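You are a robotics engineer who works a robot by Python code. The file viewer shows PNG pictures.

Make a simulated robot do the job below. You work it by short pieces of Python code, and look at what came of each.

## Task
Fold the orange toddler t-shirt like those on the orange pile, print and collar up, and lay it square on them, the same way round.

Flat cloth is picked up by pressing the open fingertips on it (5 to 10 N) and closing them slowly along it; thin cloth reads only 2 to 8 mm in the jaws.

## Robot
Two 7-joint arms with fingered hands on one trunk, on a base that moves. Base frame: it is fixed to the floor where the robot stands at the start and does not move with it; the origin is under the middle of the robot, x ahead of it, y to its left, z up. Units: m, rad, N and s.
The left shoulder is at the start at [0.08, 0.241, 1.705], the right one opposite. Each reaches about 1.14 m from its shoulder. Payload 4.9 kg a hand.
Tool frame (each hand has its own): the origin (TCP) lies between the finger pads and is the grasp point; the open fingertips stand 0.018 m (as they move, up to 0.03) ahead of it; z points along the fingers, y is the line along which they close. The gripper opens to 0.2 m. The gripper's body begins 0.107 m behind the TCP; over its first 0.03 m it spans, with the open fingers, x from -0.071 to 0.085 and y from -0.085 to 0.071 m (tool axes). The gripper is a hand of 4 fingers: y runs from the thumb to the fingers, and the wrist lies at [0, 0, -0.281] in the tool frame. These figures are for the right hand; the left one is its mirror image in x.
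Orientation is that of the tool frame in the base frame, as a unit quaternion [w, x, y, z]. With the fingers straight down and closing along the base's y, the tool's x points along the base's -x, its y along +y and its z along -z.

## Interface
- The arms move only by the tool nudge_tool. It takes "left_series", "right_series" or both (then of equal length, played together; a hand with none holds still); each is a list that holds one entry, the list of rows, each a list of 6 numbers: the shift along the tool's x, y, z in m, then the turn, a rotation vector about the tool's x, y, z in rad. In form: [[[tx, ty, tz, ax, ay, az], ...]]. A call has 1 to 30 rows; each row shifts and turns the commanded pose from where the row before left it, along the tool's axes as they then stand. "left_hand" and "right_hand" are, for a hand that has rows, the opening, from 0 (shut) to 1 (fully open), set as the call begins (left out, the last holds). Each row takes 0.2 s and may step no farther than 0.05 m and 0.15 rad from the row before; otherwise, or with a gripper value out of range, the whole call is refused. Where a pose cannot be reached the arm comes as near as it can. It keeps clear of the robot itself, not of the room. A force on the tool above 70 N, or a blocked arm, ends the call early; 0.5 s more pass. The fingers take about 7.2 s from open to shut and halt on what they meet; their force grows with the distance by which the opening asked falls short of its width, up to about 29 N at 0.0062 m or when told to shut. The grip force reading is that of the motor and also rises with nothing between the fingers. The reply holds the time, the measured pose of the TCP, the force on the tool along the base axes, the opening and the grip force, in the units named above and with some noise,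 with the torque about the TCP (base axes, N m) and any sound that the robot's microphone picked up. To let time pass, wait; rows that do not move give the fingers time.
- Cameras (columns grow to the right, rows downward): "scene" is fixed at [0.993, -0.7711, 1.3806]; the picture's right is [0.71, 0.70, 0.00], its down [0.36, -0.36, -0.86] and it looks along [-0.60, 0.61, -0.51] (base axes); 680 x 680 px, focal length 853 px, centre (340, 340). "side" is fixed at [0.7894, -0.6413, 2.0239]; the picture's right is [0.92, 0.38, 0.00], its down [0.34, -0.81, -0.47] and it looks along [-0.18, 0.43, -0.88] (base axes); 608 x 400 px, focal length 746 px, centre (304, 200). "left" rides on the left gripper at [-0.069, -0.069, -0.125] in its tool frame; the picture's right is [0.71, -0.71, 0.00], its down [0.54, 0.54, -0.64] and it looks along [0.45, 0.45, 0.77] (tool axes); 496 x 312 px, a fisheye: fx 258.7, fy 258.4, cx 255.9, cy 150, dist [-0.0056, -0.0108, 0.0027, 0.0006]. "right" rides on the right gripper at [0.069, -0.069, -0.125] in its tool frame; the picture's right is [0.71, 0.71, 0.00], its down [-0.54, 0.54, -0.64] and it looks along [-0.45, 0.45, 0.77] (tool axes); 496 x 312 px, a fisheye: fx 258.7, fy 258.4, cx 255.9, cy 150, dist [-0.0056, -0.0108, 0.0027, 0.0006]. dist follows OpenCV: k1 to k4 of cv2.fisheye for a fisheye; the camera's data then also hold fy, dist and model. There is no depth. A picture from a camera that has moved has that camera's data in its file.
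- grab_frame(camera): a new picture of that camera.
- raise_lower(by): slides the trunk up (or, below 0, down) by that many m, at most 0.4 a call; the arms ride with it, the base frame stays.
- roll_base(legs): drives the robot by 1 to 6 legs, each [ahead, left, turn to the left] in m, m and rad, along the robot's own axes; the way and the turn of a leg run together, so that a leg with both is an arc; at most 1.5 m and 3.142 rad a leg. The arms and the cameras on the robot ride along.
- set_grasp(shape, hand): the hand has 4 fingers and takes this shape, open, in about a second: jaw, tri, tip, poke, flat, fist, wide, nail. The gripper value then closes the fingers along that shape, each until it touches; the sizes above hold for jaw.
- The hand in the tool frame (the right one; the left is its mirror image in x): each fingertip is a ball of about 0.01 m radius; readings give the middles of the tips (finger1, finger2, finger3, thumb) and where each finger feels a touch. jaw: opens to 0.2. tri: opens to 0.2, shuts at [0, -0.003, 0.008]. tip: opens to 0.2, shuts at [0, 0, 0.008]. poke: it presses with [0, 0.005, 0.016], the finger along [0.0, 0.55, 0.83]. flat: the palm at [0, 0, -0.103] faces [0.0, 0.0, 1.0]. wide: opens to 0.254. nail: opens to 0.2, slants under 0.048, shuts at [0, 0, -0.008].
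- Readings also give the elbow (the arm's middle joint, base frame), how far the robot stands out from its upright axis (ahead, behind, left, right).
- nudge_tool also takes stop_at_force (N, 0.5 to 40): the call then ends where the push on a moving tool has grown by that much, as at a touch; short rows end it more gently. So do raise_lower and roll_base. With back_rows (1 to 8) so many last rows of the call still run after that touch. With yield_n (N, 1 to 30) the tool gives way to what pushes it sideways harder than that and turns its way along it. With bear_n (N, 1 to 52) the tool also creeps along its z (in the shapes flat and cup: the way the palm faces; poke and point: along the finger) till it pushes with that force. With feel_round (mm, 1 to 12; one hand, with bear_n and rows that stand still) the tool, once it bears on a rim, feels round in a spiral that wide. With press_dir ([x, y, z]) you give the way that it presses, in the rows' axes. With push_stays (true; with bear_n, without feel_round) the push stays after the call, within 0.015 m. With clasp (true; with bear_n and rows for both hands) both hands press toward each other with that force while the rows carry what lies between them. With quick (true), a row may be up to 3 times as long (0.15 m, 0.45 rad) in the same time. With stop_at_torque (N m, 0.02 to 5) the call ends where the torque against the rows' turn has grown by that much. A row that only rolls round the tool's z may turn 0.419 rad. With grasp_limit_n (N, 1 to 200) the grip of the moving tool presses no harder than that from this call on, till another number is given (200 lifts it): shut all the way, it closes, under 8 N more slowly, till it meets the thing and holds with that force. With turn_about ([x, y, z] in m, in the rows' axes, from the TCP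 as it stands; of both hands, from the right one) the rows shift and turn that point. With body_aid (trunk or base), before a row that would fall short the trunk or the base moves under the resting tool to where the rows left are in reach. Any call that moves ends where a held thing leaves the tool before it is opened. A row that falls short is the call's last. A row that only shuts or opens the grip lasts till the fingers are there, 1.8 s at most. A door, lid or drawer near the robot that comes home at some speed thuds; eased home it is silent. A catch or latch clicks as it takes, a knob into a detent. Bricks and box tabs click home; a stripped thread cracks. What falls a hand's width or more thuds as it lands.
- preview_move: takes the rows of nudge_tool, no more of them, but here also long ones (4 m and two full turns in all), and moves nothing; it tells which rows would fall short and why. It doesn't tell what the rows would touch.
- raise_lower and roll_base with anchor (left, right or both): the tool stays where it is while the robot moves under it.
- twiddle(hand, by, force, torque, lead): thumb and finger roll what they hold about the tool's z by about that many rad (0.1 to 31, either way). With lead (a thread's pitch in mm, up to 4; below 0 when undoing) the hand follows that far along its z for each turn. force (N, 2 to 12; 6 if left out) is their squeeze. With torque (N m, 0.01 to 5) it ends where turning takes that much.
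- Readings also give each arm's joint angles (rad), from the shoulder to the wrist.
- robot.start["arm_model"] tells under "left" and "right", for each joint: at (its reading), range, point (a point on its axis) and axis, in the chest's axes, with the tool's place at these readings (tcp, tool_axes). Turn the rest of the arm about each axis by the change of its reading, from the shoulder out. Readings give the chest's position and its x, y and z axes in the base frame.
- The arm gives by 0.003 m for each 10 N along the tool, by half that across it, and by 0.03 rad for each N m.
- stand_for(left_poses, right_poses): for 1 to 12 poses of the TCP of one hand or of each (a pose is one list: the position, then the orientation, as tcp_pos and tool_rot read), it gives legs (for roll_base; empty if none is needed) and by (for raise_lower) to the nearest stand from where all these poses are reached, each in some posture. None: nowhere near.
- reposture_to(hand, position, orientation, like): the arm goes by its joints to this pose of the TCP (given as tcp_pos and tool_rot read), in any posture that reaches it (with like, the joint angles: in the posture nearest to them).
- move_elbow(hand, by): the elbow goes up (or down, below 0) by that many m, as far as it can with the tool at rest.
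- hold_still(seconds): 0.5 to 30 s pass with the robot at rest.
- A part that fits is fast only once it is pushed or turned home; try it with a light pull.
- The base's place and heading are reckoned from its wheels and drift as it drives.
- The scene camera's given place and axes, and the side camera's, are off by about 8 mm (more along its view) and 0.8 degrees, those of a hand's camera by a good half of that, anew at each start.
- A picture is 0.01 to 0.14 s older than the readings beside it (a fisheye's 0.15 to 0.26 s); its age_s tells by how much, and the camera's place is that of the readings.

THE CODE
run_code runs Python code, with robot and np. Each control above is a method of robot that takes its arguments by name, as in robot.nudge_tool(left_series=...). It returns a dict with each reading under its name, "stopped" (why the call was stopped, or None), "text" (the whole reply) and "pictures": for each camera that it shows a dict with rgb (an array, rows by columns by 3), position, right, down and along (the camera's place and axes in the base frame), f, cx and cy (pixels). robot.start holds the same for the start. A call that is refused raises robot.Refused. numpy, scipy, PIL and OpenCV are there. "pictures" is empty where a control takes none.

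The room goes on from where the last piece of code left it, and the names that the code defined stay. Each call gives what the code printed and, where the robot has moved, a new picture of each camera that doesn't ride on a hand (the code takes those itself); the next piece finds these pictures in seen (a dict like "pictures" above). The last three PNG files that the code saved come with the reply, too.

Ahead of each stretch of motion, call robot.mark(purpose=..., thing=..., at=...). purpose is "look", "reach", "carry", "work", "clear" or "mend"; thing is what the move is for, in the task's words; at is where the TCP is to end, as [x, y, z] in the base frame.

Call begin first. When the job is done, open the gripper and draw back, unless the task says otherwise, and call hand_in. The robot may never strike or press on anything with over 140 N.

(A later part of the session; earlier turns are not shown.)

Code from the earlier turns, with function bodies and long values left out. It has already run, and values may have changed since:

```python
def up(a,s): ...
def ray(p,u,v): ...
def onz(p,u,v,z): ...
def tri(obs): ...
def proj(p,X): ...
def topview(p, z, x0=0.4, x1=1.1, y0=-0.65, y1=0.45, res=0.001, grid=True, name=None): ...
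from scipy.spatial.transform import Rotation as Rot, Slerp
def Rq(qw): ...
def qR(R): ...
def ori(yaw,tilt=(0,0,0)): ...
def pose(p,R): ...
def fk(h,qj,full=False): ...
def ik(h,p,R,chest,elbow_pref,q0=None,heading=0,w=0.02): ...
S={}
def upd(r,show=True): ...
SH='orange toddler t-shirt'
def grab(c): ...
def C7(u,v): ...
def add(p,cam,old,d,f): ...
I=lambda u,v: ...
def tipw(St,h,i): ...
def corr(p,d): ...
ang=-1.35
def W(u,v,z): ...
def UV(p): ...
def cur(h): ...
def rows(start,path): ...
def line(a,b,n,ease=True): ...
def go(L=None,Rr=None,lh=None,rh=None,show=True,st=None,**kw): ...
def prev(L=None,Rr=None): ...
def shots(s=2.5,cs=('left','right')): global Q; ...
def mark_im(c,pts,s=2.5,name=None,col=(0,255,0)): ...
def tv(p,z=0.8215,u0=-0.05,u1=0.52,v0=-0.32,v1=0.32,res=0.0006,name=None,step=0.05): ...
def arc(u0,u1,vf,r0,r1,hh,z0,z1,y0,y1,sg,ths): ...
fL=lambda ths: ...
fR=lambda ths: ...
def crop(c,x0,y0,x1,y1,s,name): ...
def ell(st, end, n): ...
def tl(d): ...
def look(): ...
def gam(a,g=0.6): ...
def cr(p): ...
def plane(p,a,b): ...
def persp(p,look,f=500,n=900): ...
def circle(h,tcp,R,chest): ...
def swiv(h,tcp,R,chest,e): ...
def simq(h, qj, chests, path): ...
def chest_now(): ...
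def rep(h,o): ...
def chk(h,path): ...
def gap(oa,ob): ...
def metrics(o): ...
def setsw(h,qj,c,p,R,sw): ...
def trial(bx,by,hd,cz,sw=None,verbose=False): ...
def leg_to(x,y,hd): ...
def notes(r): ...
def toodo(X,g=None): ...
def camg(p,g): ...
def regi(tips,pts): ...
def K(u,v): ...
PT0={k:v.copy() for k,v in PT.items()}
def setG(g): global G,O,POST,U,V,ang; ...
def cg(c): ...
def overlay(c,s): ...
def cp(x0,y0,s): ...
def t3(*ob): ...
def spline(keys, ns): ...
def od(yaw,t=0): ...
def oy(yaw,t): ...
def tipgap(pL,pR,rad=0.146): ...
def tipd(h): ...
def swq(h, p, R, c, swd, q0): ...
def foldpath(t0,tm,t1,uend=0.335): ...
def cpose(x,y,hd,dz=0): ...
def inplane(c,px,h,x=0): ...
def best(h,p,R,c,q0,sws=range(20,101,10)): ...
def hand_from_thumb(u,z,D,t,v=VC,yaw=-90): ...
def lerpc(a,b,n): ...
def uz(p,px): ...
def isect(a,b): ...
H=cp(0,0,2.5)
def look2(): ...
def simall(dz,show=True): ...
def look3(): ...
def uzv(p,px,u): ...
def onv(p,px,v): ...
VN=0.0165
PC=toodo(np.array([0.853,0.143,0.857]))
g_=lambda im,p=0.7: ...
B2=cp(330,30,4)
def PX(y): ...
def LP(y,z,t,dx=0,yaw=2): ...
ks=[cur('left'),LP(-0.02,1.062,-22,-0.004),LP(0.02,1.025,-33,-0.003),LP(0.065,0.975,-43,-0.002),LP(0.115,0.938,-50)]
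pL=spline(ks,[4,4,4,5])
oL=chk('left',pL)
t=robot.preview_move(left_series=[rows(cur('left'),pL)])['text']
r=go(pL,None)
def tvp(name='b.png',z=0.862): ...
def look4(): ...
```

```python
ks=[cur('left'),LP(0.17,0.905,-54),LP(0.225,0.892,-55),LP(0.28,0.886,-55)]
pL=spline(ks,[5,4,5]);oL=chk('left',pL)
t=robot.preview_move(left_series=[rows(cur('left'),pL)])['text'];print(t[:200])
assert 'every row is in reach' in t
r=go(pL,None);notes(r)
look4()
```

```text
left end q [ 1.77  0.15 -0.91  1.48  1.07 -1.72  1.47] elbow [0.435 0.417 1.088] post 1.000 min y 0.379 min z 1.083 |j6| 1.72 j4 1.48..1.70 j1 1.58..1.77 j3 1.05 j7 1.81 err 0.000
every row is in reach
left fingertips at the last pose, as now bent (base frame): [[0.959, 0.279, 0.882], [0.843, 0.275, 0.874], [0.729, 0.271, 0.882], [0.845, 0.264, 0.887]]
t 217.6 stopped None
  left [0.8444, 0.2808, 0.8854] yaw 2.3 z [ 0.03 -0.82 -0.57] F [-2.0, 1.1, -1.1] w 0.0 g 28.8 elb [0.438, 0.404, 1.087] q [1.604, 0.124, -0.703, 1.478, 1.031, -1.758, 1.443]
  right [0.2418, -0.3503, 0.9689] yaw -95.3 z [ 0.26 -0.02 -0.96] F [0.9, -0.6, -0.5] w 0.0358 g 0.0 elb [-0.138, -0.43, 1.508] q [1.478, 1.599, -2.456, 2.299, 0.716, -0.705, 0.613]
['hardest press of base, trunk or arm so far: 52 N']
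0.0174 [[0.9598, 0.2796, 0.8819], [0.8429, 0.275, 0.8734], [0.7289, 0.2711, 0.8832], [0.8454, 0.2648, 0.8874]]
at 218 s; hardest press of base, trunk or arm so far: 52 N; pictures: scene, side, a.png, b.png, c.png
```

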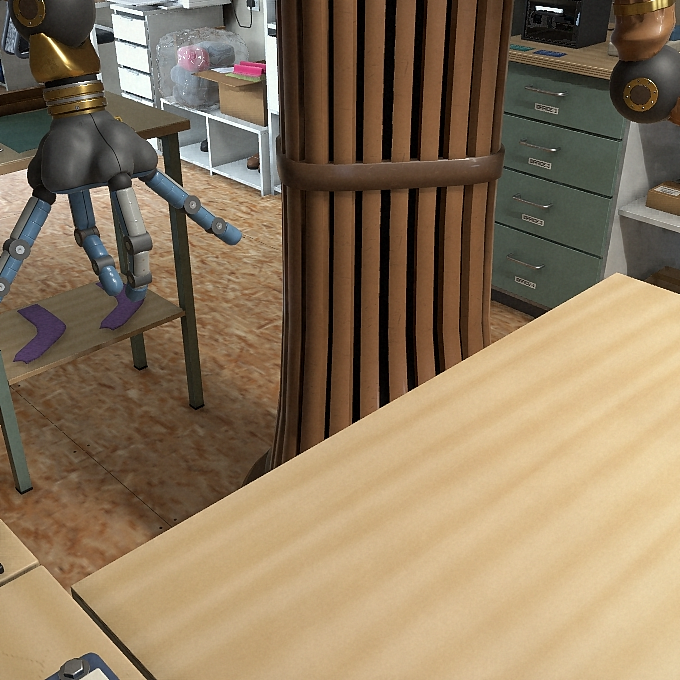

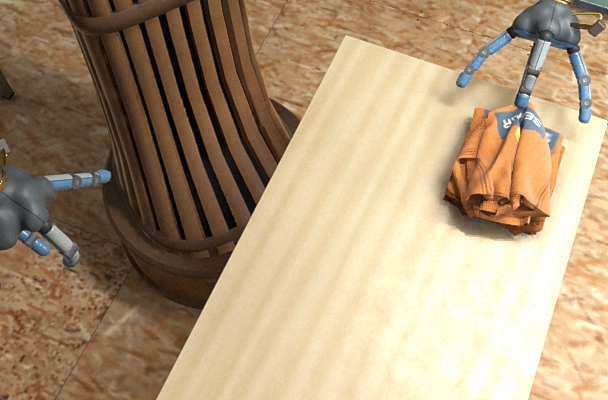

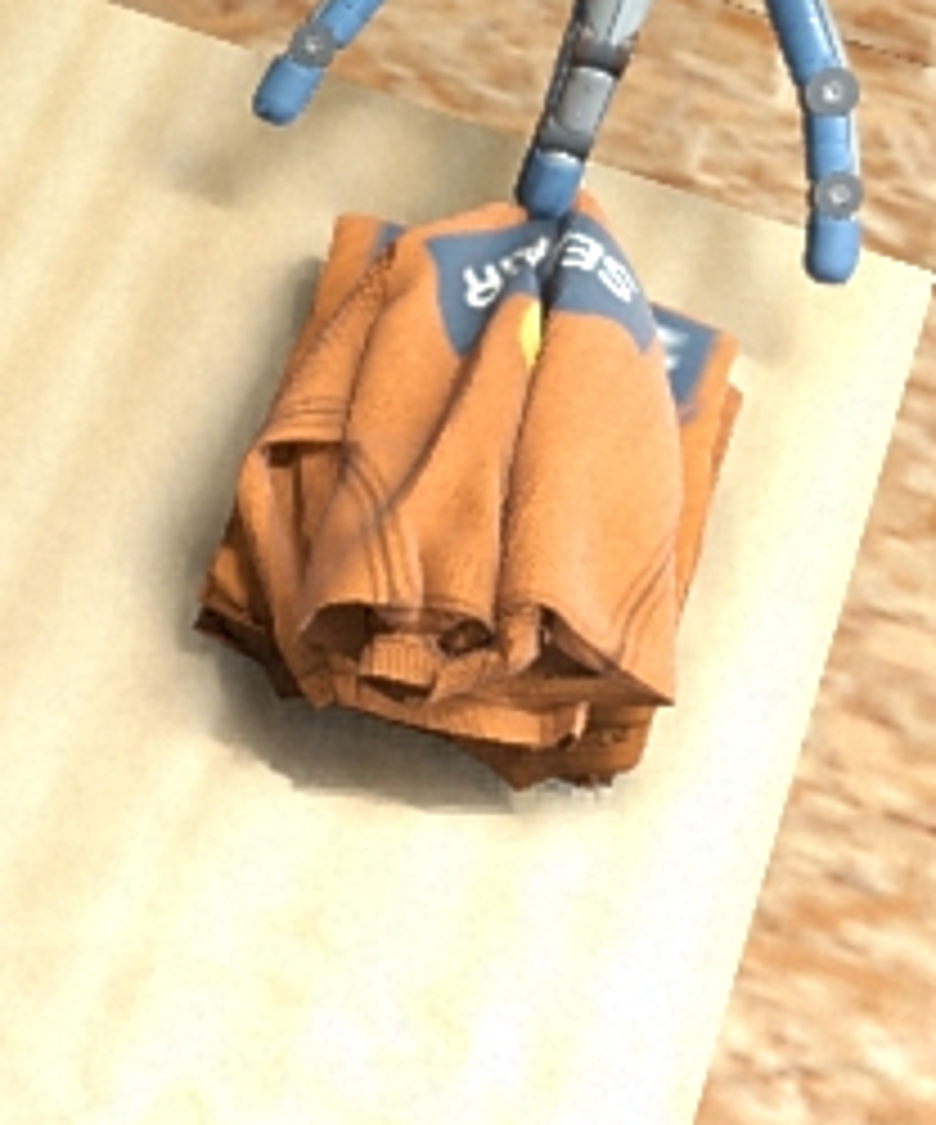

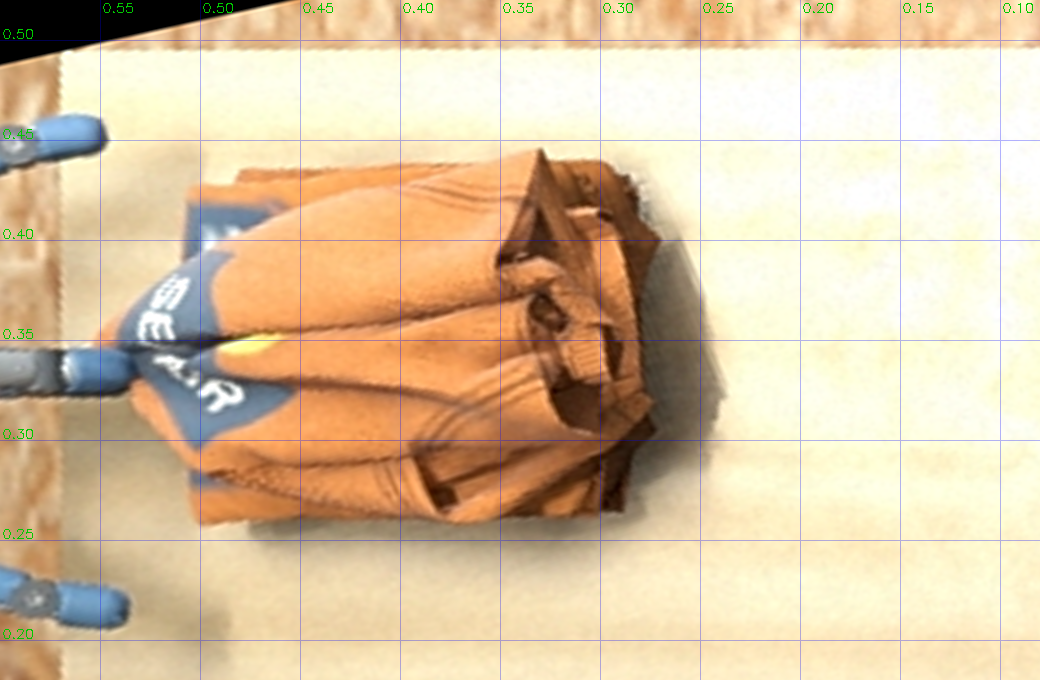

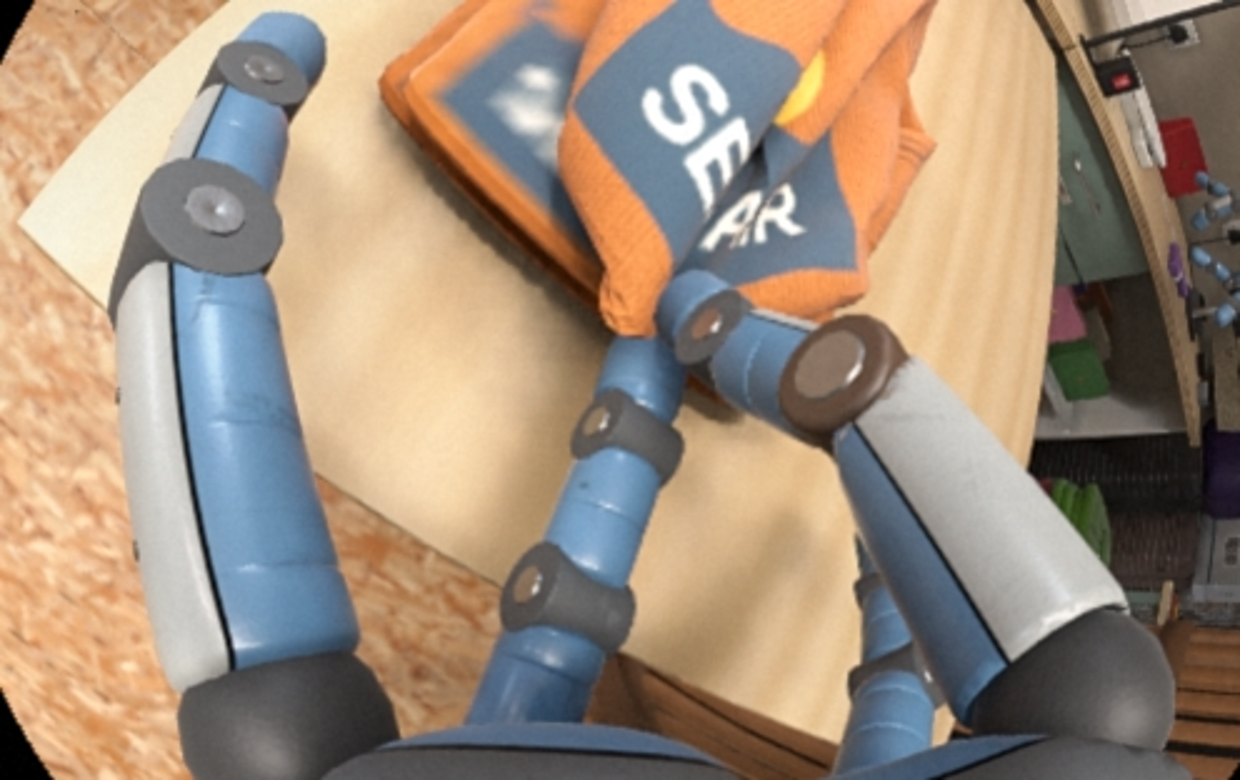

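```python
pL=line(cur('left'),LP(0.245,0.886,-55),7)
robot.mark(purpose='mend',thing=SH,at=pL[-1][0].tolist())
r=go(pL,None);notes(r)
look4()
```

```text
t 219.4 stopped None
  left [0.8463, 0.2443, 0.8861] yaw 1.7 z [ 0.03 -0.82 -0.57] F [-1.3, 0.8, -1.3] w 0.0 g 29.1 elb [0.433, 0.392, 1.085] q [1.562, 0.098, -0.716, 1.504, 1.025, -1.712, 1.477]
  right [0.2417, -0.3506, 0.9688] yaw -95.3 z [ 0.26 -0.02 -0.96] F [1.0, -0.5, -0.3] w 0.0358 g 0.0 elb [-0.138, -0.43, 1.507] q [1.478, 1.599, -2.456, 2.3, 0.716, -0.705, 0.613]
['hardest press of base, trunk or arm so far: 52 N']
0.0174 [[0.9617, 0.2429, 0.8832], [0.8449, 0.2384, 0.8741], [0.7308, 0.2348, 0.8833], [0.8472, 0.2283, 0.8881]]
at 219 s; hardest press of base, trunk or arm so far: 52 N; pictures: scene, side, a.png, b.png, c.png
```

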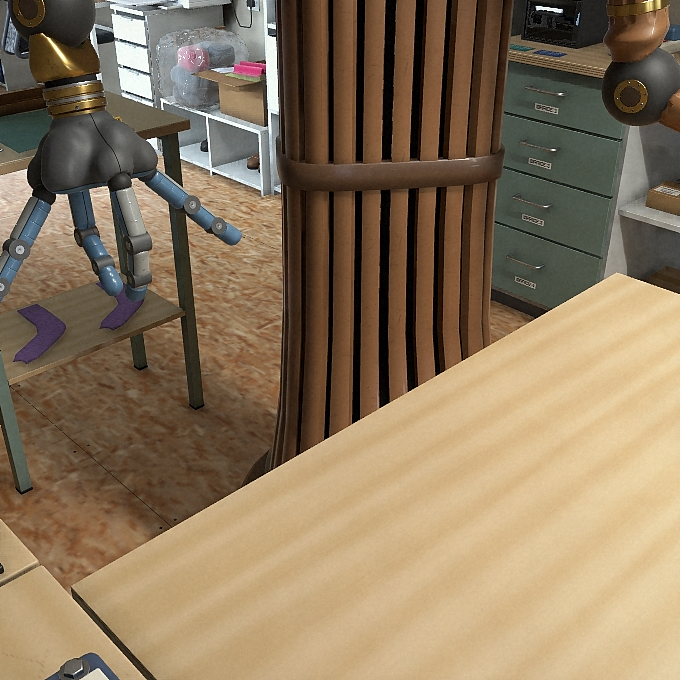

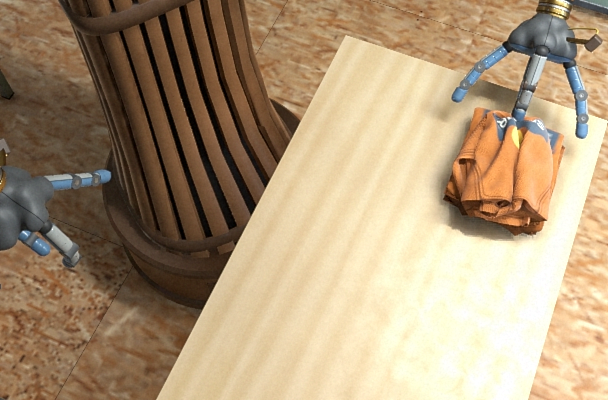

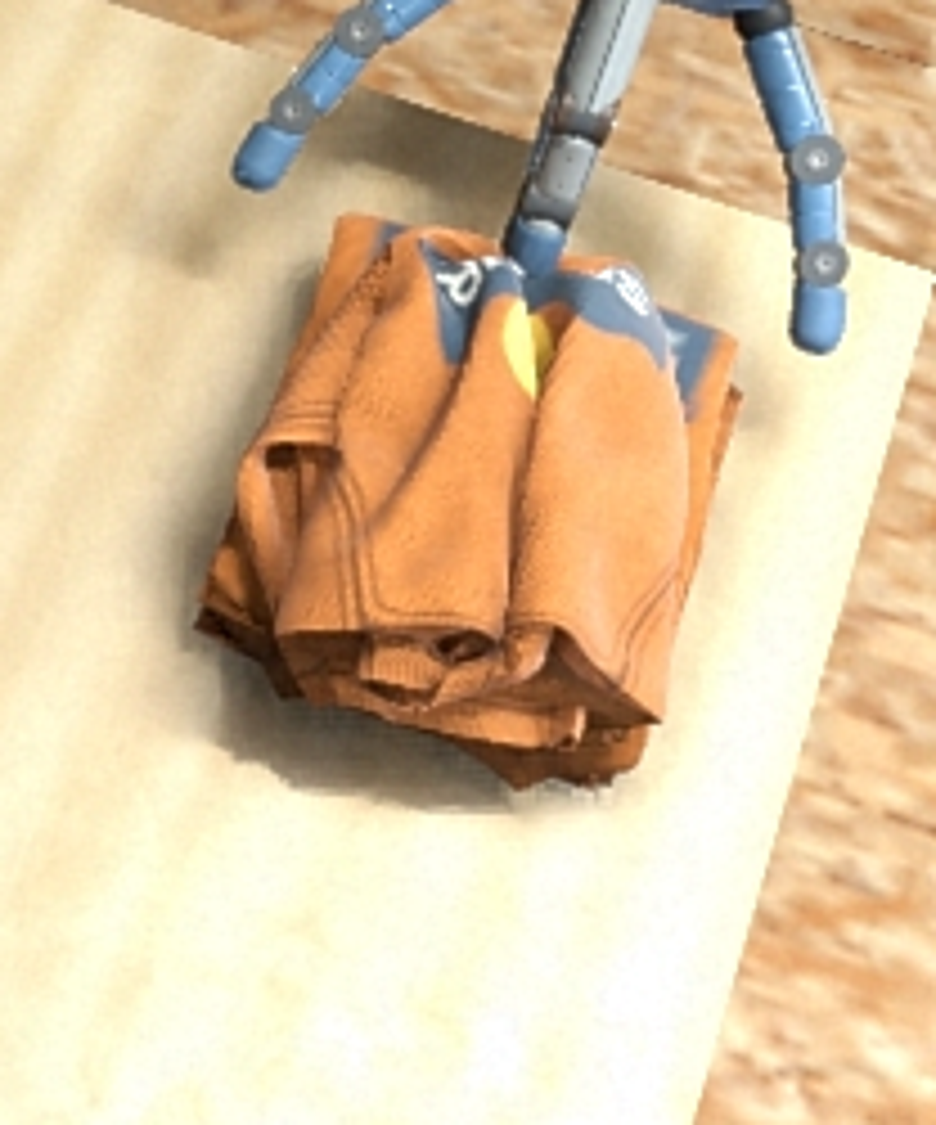

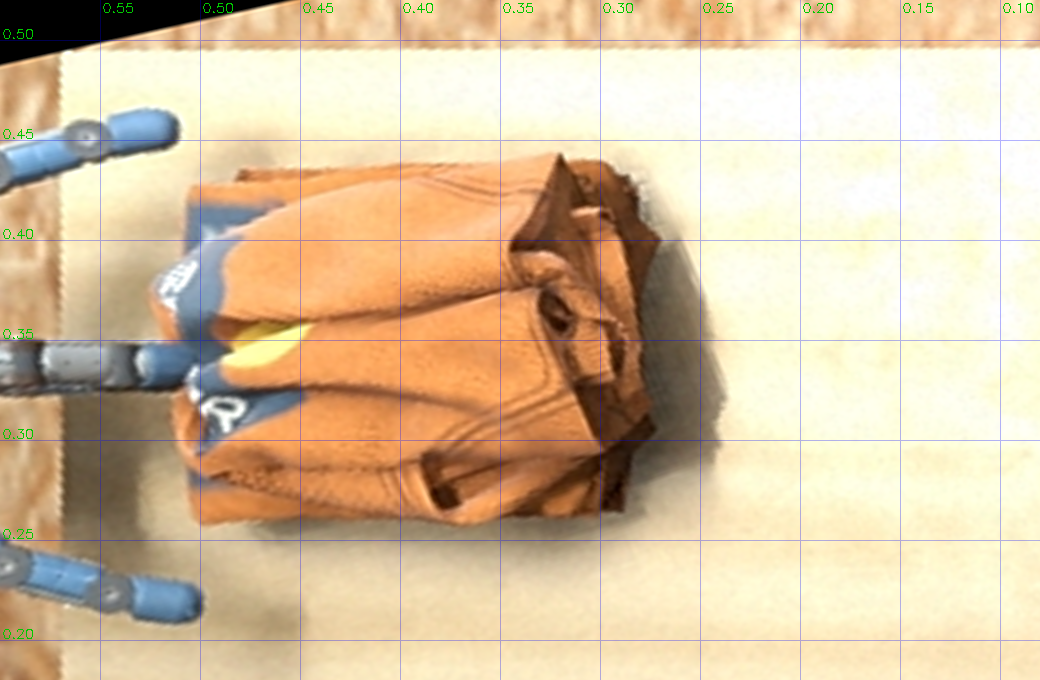

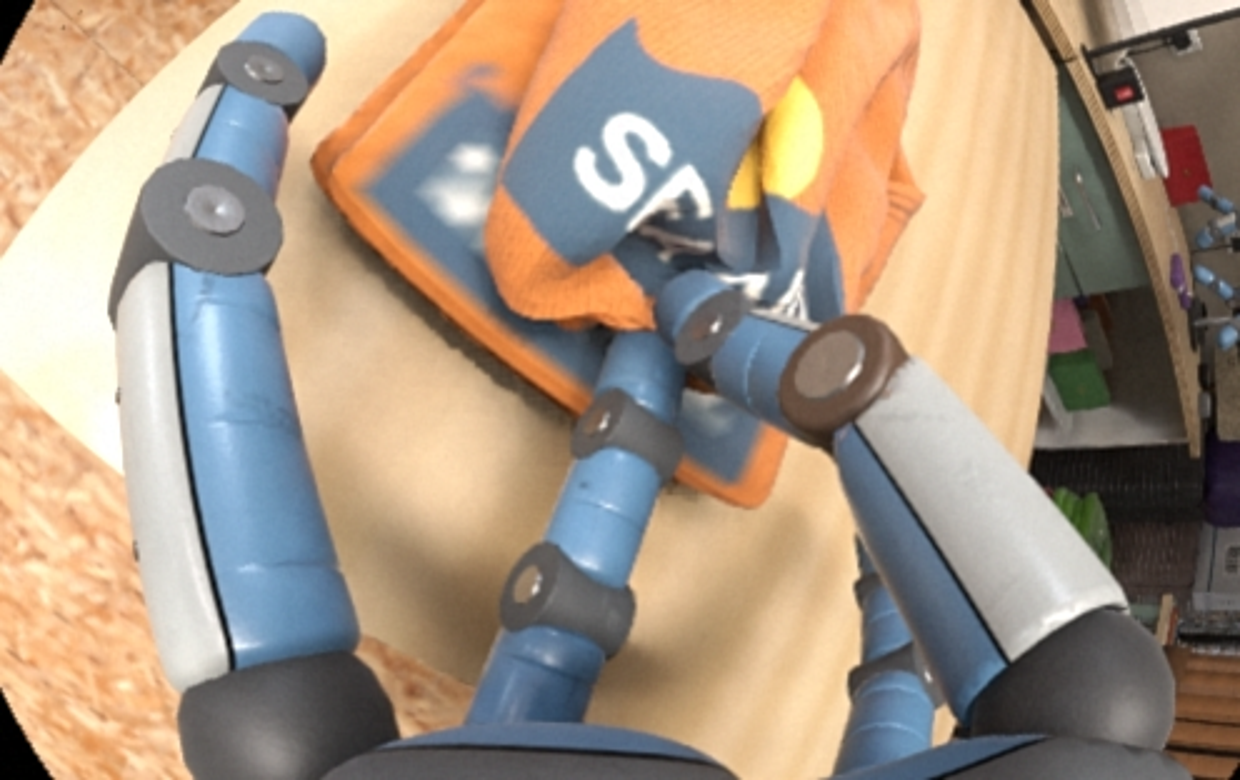

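```python
r=upd(robot.grab_frame(camera='left'),False) if False else None
print(cur('left')[0],tipd('left'))
pL=line(cur('left'),LP(0.263,0.886,-55),4)
robot.mark(purpose='mend',thing=SH,at=pL[-1][0].tolist())
r=go(pL,None,show=False);notes(r)
p0,R_=cur('left')
pL=[(p0-R_.apply([0,0.0025*i,0]),R_) for i in range(1,5)]
pL+=spline([pL[-1],(pL[-1][0]+[0,0.03,0.012],R_),(np.array([0.85,0.275,0.96]),oy(-12,-38)),(np.array([0.858,0.17,1.0]),oy(-50,-12)),(np.array([0.866,0.085,0.99]),oy(-80,0))],[3,4,7,7])
oL=chk('left',pL);print(max(np.linalg.norm(r_[3:]) for r_ in rows(cur('left'),pL)))
t=robot.preview_move(left_series=[rows(cur('left'),pL)])['text'];print(t[:200])
assert 'every row is in reach' in t
robot.mark(purpose='mend',thing=SH,at=pL[-1][0].tolist())
r=go(pL,None,lh=0.11);notes(r)
look4()
```

```text
[0.8463 0.2443 0.8861] 0.0174
['hardest press of base, trunk or arm so far: 52 N']
left end q [ 1.02  0.62 -1.24  1.73  0.62 -1.89  1.19] elbow [0.633 0.414 1.172] post 0.834 min y 0.396 min z 1.085 |j6| 2.01 j4 1.49..1.77 j1 1.02..1.59 j3 1.24 j7 1.59 err 0.000
0.11412125335562603
every row is in reach
left fingertips at the last pose, as now bent (base frame): [[0.887, -0.029, 0.982], [0.872, 0.087, 0.978], [0.847, 0.199, 0.984], [0.856, 0.083, 0.977]]
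t 226.1 stopped None
  left [0.8667, 0.0836, 0.9885] yaw -80.2 z [-0.    0.01 -1.  ] F [-0.6, 2.2, -1.1] w 0.0221 g 0.1 elb [0.687, 0.457, 1.232] q [1.094, 0.845, -1.503, 1.735, 0.853, -1.738, 1.374]
  right [0.2419, -0.3508, 0.9687] yaw -95.3 z [ 0.26 -0.02 -0.96] F [0.3, -0.8, -0.4] w 0.0358 g 0.0 elb [-0.139, -0.4299, 1.508] q [1.482, 1.599, -2.457, 2.302, 0.712, -0.705, 0.613]
['hardest press of base, trunk or arm so far: 52 N']
0.042 [[0.8923, -0.0604, 1.0002], [0.8869, 0.0872, 0.9805], [0.8417, 0.2255, 1.0024], [0.8455, 0.0801, 0.9809]]
at 226 s; hardest press of base, trunk or arm so far: 52 N; pictures: scene, side, a.png, b.png, c.png
```

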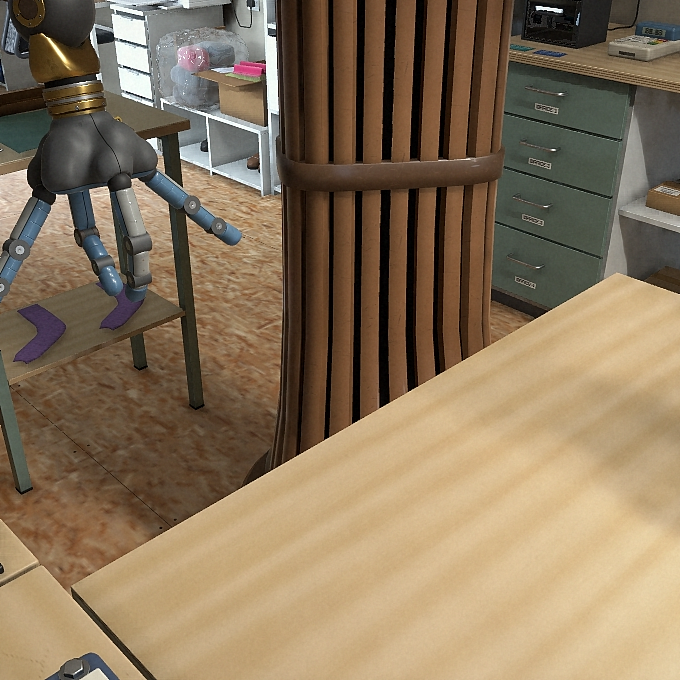

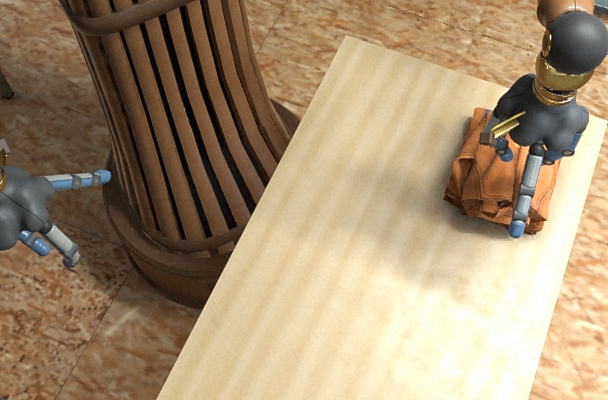

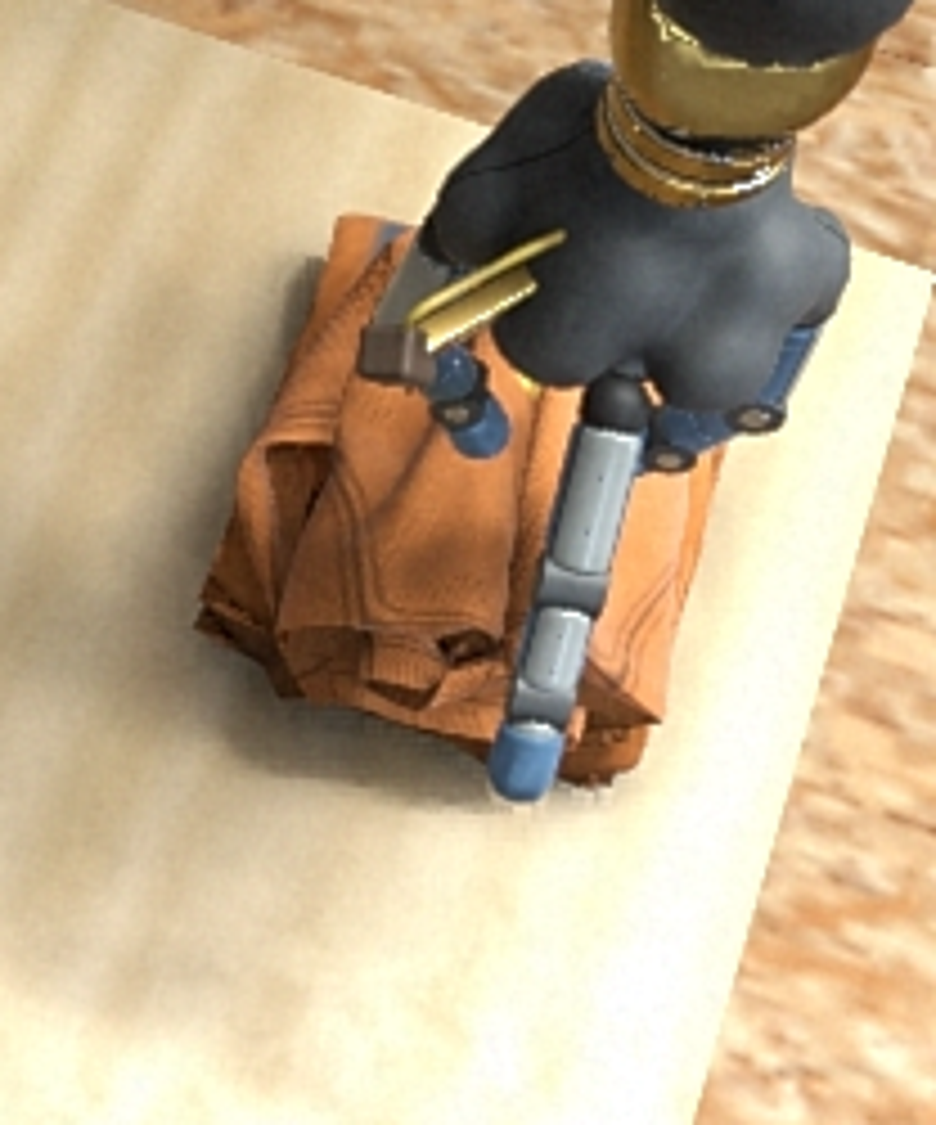

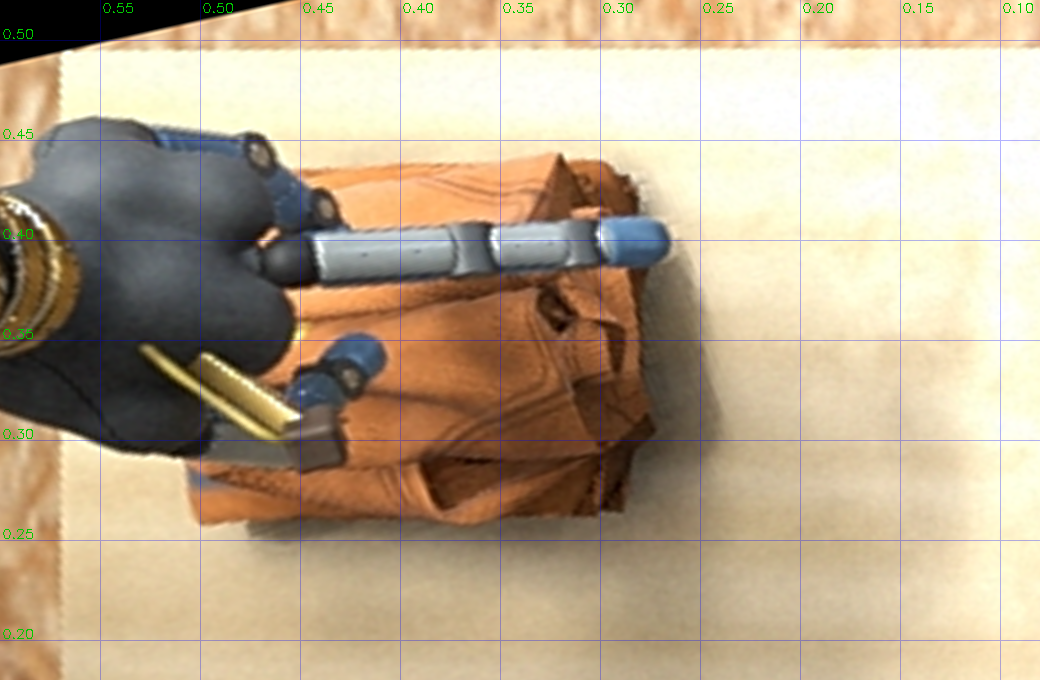

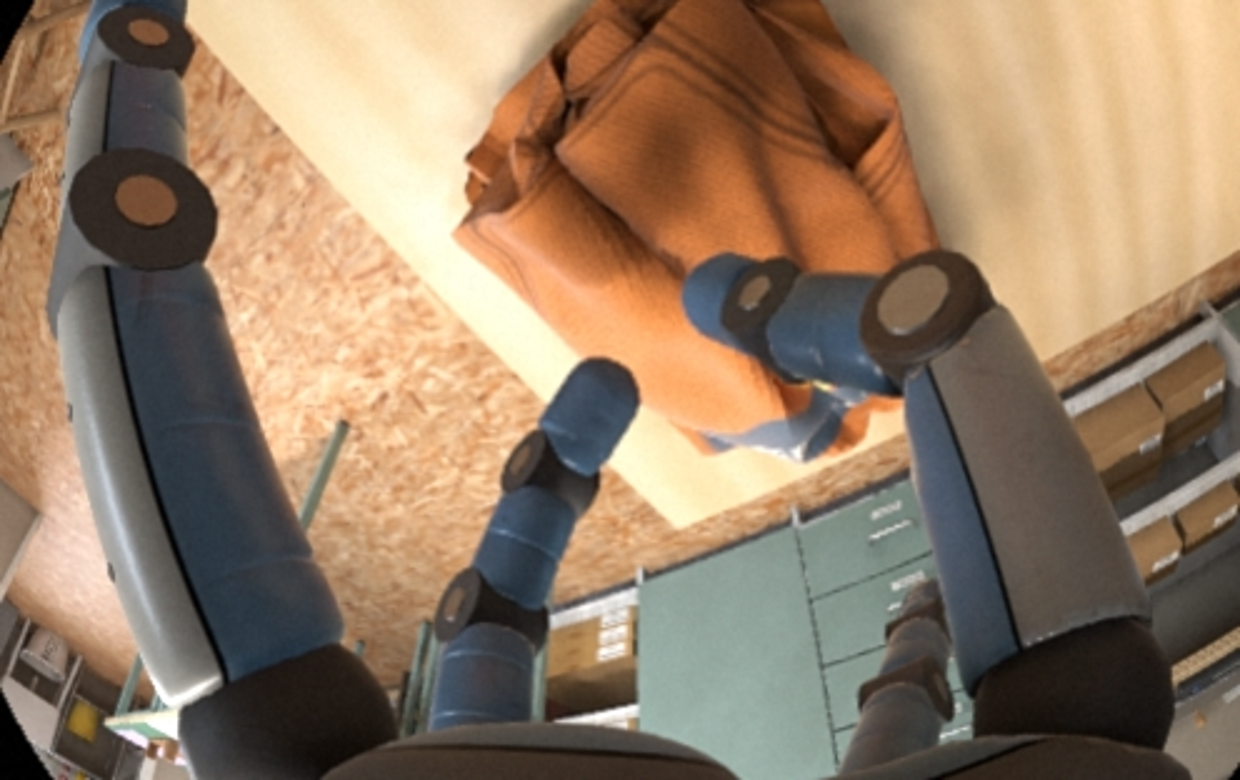

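```python
A4=cp(400,60,4.5)
for nm,a,b in [('near shoulder',(500,640),(557,150)),('far out corner',(660,720),(453,235)),('near seam junction',(372,622),(655,38)),('cuff',(258,442),(897,105)),('far shoulder',(555,628),(505,205)),('hem far corner',(583,712),(467,160))]:
    print(nm,t3((Q['side'],*A4(*a)),(Q['left'],*H(*b))))
# crease line: intersect left-cam rays with the plane through the side camera and the crease's image line
def onplane(p,px,p2,pa,pb):
    o2,d1=ray(p2,*pa);_,d2=ray(p2,*pb);n_=np.cross(d1,d2);o,d=ray(p,*px);X=o+d*((o2-o)@n_)/(d@n_);return UV(X).tolist(),round(float(X[2]),4)
for px in[(575,178),(620,220),(665,255)]: print(px,onplane(Q['left'],H(*px),Q['side'],A4(505,600),A4(530,440)))
g_=lambda im,p=0.7:np.clip((im/255.)**p*255,0,255).astype(np.uint8)
up(g_(Q['left']['rgb'][0:200,160:400],0.75),5).save('c.png')
```

```text
near shoulder (array([0.3715, 0.296 , 0.917 ]), [0.0014, 0.0014])
far out corner (array([0.4392, 0.3068, 0.8825]), [0.0018, 0.0018])
near seam junction (array([0.3254, 0.2827, 0.9214]), [0.0011, 0.0011])
cuff (array([0.2647, 0.3523, 0.9002]), [0.0035, 0.0035])
far shoulder (array([0.3875, 0.2952, 0.939 ]), [0.0012, 0.0012])
hem far corner (array([0.4069, 0.2852, 0.9014]), [0.005, 0.005])
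(575, 178) ([0.3704, 0.3052], 0.921)
(620, 220) ([0.3672, 0.3249], 0.9229)
(665, 255) ([0.365, 0.3483], 0.9146)
at 226 s; hardest press of base, trunk or arm so far: 52 N; pictures: c.png
```

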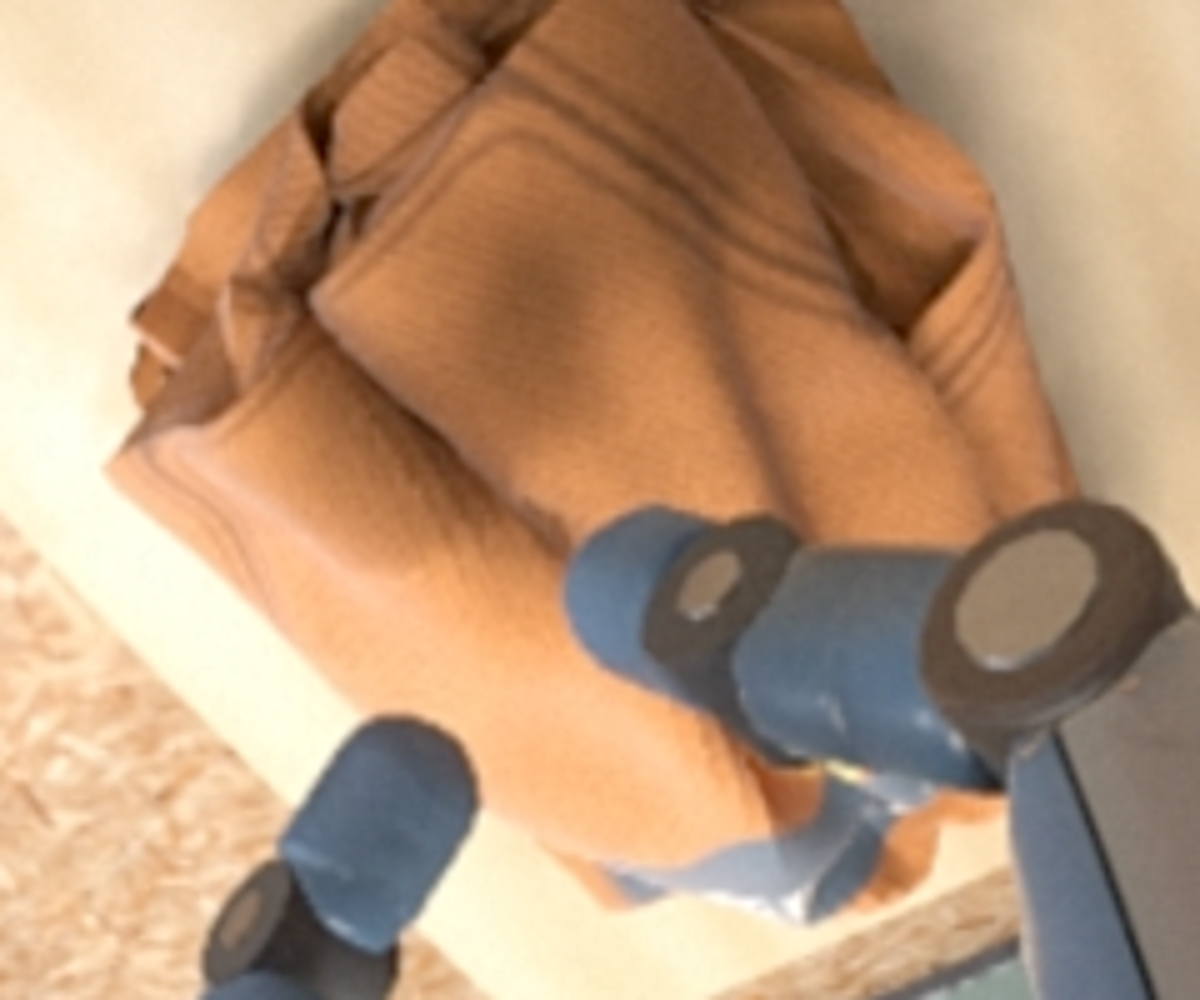

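```python
acc={c:[] for c in('side','left')}
for k in range(6):
    for c in acc: acc[c].append(cg(c)['rgb'].astype(float))
AV={c:np.mean(acc[c],0) for c in acc}
up(g_(AV['side'][135:245,438:563],0.75),9).save('a.png')
up(g_(AV['left'][0:140,170:390],0.7),5.5).save('c.png')
for nm,px in[('near corner',(280,630)),('near low',(320,705)),('rib',(400,665)),('rib tip',(440,690))]:
    o,d=ray(Q['side'],*A4(*px));print(nm,[(z,UV(onz(Q['side'],*A4(*px),z)).tolist()) for z in(0.87,0.885,0.90,0.915)])
```

```text
near corner [(0.87, [0.2959, 0.2963]), (0.885, [0.2959, 0.2875]), (0.9, [0.2959, 0.2787]), (0.915, [0.296, 0.2699])]
near low [(0.87, [0.3201, 0.2709]), (0.885, [0.3198, 0.2624]), (0.9, [0.3195, 0.254]), (0.915, [0.3192, 0.2455])]
rib [(0.87, [0.3433, 0.2998]), (0.885, [0.3427, 0.291]), (0.9, [0.3421, 0.2822]), (0.915, [0.3416, 0.2733])]
rib tip [(0.87, [0.3607, 0.2954]), (0.885, [0.3599, 0.2866]), (0.9, [0.3591, 0.2778]), (0.915, [0.3582, 0.2691])]
at 226 s; hardest press of base, trunk or arm so far: 52 N; pictures: a.png, c.png
```

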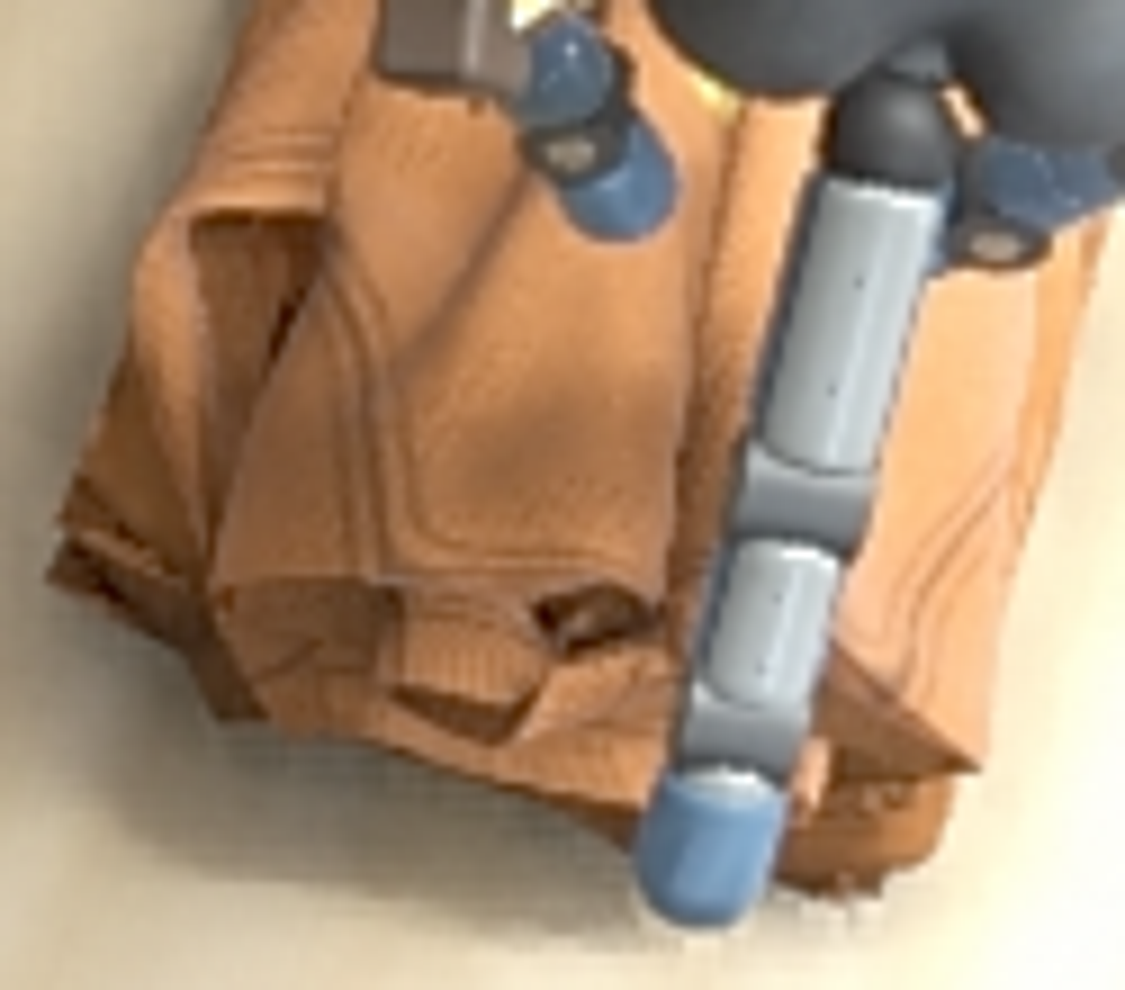

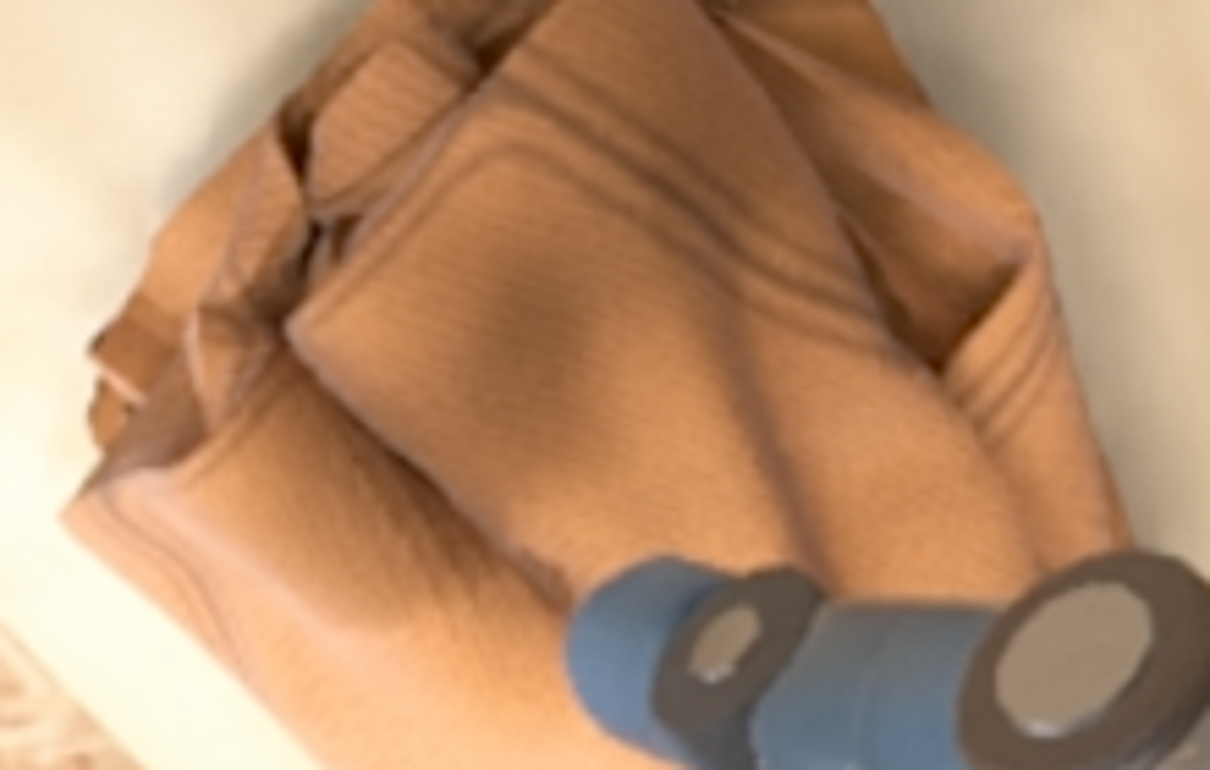

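```python
def RZ(az,pitch,yh):
    az,pitch=np.radians([az,pitch]);z=np.array([np.cos(az)*np.cos(pitch),np.sin(az)*np.cos(pitch),-np.sin(pitch)])
    y=np.array(yh,float);y-=z*(y@z);y/=np.linalg.norm(y);return Rot.from_matrix(np.c_[np.cross(y,z),y,z])
def hand_from_tip(X,R,D,i=1): return (np.array(X)-R.apply([0,D/2*(1 if i==1 else -1),0.008]),R)
C=chest_now();qL0=np.array(S['left_joint angles']);qR0=np.array(S['right_joint angles'])
RR=RZ(65,40,[0.35,0,-0.94]);RL=RZ(68,42,[-0.4,0,-0.9])
gR=(W(0.312,0.295,0.912),RR);gL=(W(0.412,0.318,0.91),RL)
for nm,g in(('R',gR),('L',gL)): print(nm,[ (g[0]+g[1].apply(t_)).round(3).tolist() for t_ in([0.146,0,-0.013],[-0.146,0,-0.013],[0,0,-0.281])])
pR1=spline([cur('right'),(np.array([0.55,-0.2,0.99]),oy(-120,0)),(gR[0]-[0.02,0.05,-0.01],RR),gR],[9,10,3])
pullR=(np.array([0.68,0.04,0.96]),RZ(25,62,[0,-1,-0.3]))
pR2=line(gR,pullR,8)
parkL=(np.array([0.93,0.16,1.10]),oy(-120,0))
pL1=line(cur('left'),parkL,len(pR1))
pL2=spline([parkL,(gL[0]+[0.0,-0.05,0.02],RL),gL],[10,3])
oR1=simq('right',qR0,C,pR1+pR2);rep('right',oR1)
oL1=simq('left',qL0,C,pL1+pL2);rep('left',oL1)
print('gaps',gap(oL1[:len(pR1)],oR1[:len(pR1)]),gap(oL1[len(pL1):],[oR1[-1]]*len(pL2)),min(tipgap(pL2,[pullR]*len(pL2))))
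def pair(cx,cy,z,psi,t,span=0.28,inw=12):
    # psi: direction (deg) from the right to the left hand; t: tilt of the fingers toward the cloth's back side
    e=np.array([np.cos(np.radians(psi)),np.sin(np.radians(psi)),0]);c=np.array([cx,cy,z]);R=oy(psi-180-ang,t)
    return (c+e*span/2,R*Rot.from_euler('y',-inw,degrees=True)),(c-e*span/2,R*Rot.from_euler('y',inw,degrees=True))
print([ (x[0].round(2),x[1].apply([0,0,1]).round(2),x[1].apply([0,1,0]).round(2)) for x in pair(0.9,-0.16,1.25,90,30)])
for dz in(0.12,0.22):
    c2=(C[0]+[0,0,dz],C[1])
    a=pair(0.81,0.08,1.27-dz,8,0)
    l1=line(gL,a[0],8);r1=line(pullR,a[1],8)
    oL2=simq('left',oL1[-1][0],C,l1);oR2=simq('right',oR1[-1][0],C,r1);print('dz',dz);rep('left',oL2);rep('right',oR2)
    ks=[pair(0.81,0.08,1.27,8,0),pair(0.85,-0.06,1.27,50,15),pair(0.92,-0.16,1.25,90,28),pair(0.82,-0.16,1.12,90,35),pair(0.68,-0.16,0.96,90,42),pair(0.51,-0.16,0.86,90,48)]
    for h,i,o_ in(('left',0,oL2),('right',1,oR2)):
        o=simq(h,o_[-1][0],c2,spline([k[i] for k in ks],[7,7,5,6,6]));rep(h,o)
```

```text
R [[0.947, 0.016, 0.971], [0.675, 0.049, 0.87], [0.724, -0.154, 1.093]]
L [[1.017, -0.033, 0.872], [0.805, 0.144, 0.966], [0.837, -0.129, 1.098]]
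right end q [ 0.43  0.87 -1.82  1.86  0.62 -1.13  2.57] elbow [ 0.272 -0.312  1.234] post 0.279 min y -0.470 min z 1.220 |j6| 1.35 j4 1.03..2.30 j1 0.12..1.40 j3 2.39 j7 2.57 err 0.000
left end q [ 0.36  1.15 -2.01  0.99  1.02 -1.74 -0.91] elbow [0.741 0.202 1.329] post 0.604 min y 0.155 min z 1.235 |j6| 1.79 j4 0.85..1.76 j1 0.24..1.19 j3 2.01 j7 1.35 err 0.000
gaps 0.25 0.204 0.015
[(array([ 0.9 , -0.02,  1.25]), array([ 0.49, -0.21, -0.85]), array([0.87, 0.  , 0.5 ])), (array([ 0.9 , -0.3 ,  1.25]), array([ 0.49,  0.21, -0.85]), array([0.87, 0.  , 0.5 ]))]
dz 0.12
left end q [ 0.99  1.25 -1.43  1.48  1.44 -1.75 -0.31] elbow [0.782 0.455 1.394] post 0.662 min y 0.223 min z 1.342 |j6| 1.79 j4 1.05..1.48 j1 0.43..0.99 j3 1.96 j7 0.86 err 0.000
right end q [ 0.14  1.2  -1.53  1.94  1.07 -1.62  2.54] elbow [ 0.402 -0.3    1.369] post 0.322 min y -0.317 min z 1.244 |j6| 1.62 j4 1.88..1.95 j1 0.14..0.40 j3 1.79 j7 2.57 err 0.000
left end q [ 1.09  0.33 -2.54  1.52 -0.64 -1.52  2.14] elbow [0.479 0.376 1.213] post 0.665 min y 0.376 min z 1.213 |j6| 1.71 j4 1.51..2.03 j1 0.99..1.18 j3 2.54 j7 2.14 err 0.000
right end q [ 1.4   0.71 -2.2   1.35  1.71 -0.35 -1.08] elbow [-0.019 -0.293  1.293] post 0.252 min y -0.400 min z 1.293 |j6| 1.58 j4 0.97..1.94 j1 0.20..1.40 j3 2.20 j7 2.38 err 0.000
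dz 0.22
left end q [ 0.98  1.16 -1.52  1.39  1.35 -1.63 -0.38] elbow [0.768 0.446 1.351] post 0.662 min y 0.220 min z 1.337 |j6| 1.74 j4 1.03..1.39 j1 0.42..0.98 j3 1.97 j7 0.86 err 0.000
right end q [ 0.16  1.1  -1.66  1.86  0.93 -1.5   2.5 ] elbow [ 0.381 -0.291  1.322] post 0.334 min y -0.313 min z 1.241 |j6| 1.50 j4 1.86..1.88 j1 0.16..0.40 j3 1.80 j7 2.57 err 0.000
left end q [ 1.23  0.15 -2.54  1.13 -0.82 -1.25  2.23] elbow [0.408 0.348 1.3  ] post 0.665 min y 0.348 min z 1.300 |j6| 1.59 j4 1.13..1.87 j1 1.01..1.32 j3 2.54 j7 2.23 err 0.000
right end q [ 1.31  0.41 -1.82  0.91  1.81 -0.56 -1.59] elbow [ 0.051 -0.206  1.334] post 0.262 min y -0.388 min z 1.334 |j6| 1.45 j4 0.79..1.86 j1 0.18..1.31 j3 1.82 j7 2.35 err 0.000
at 226 s; hardest press of base, trunk or arm so far: 52 N; pictures: none, as the robot has not moved
```

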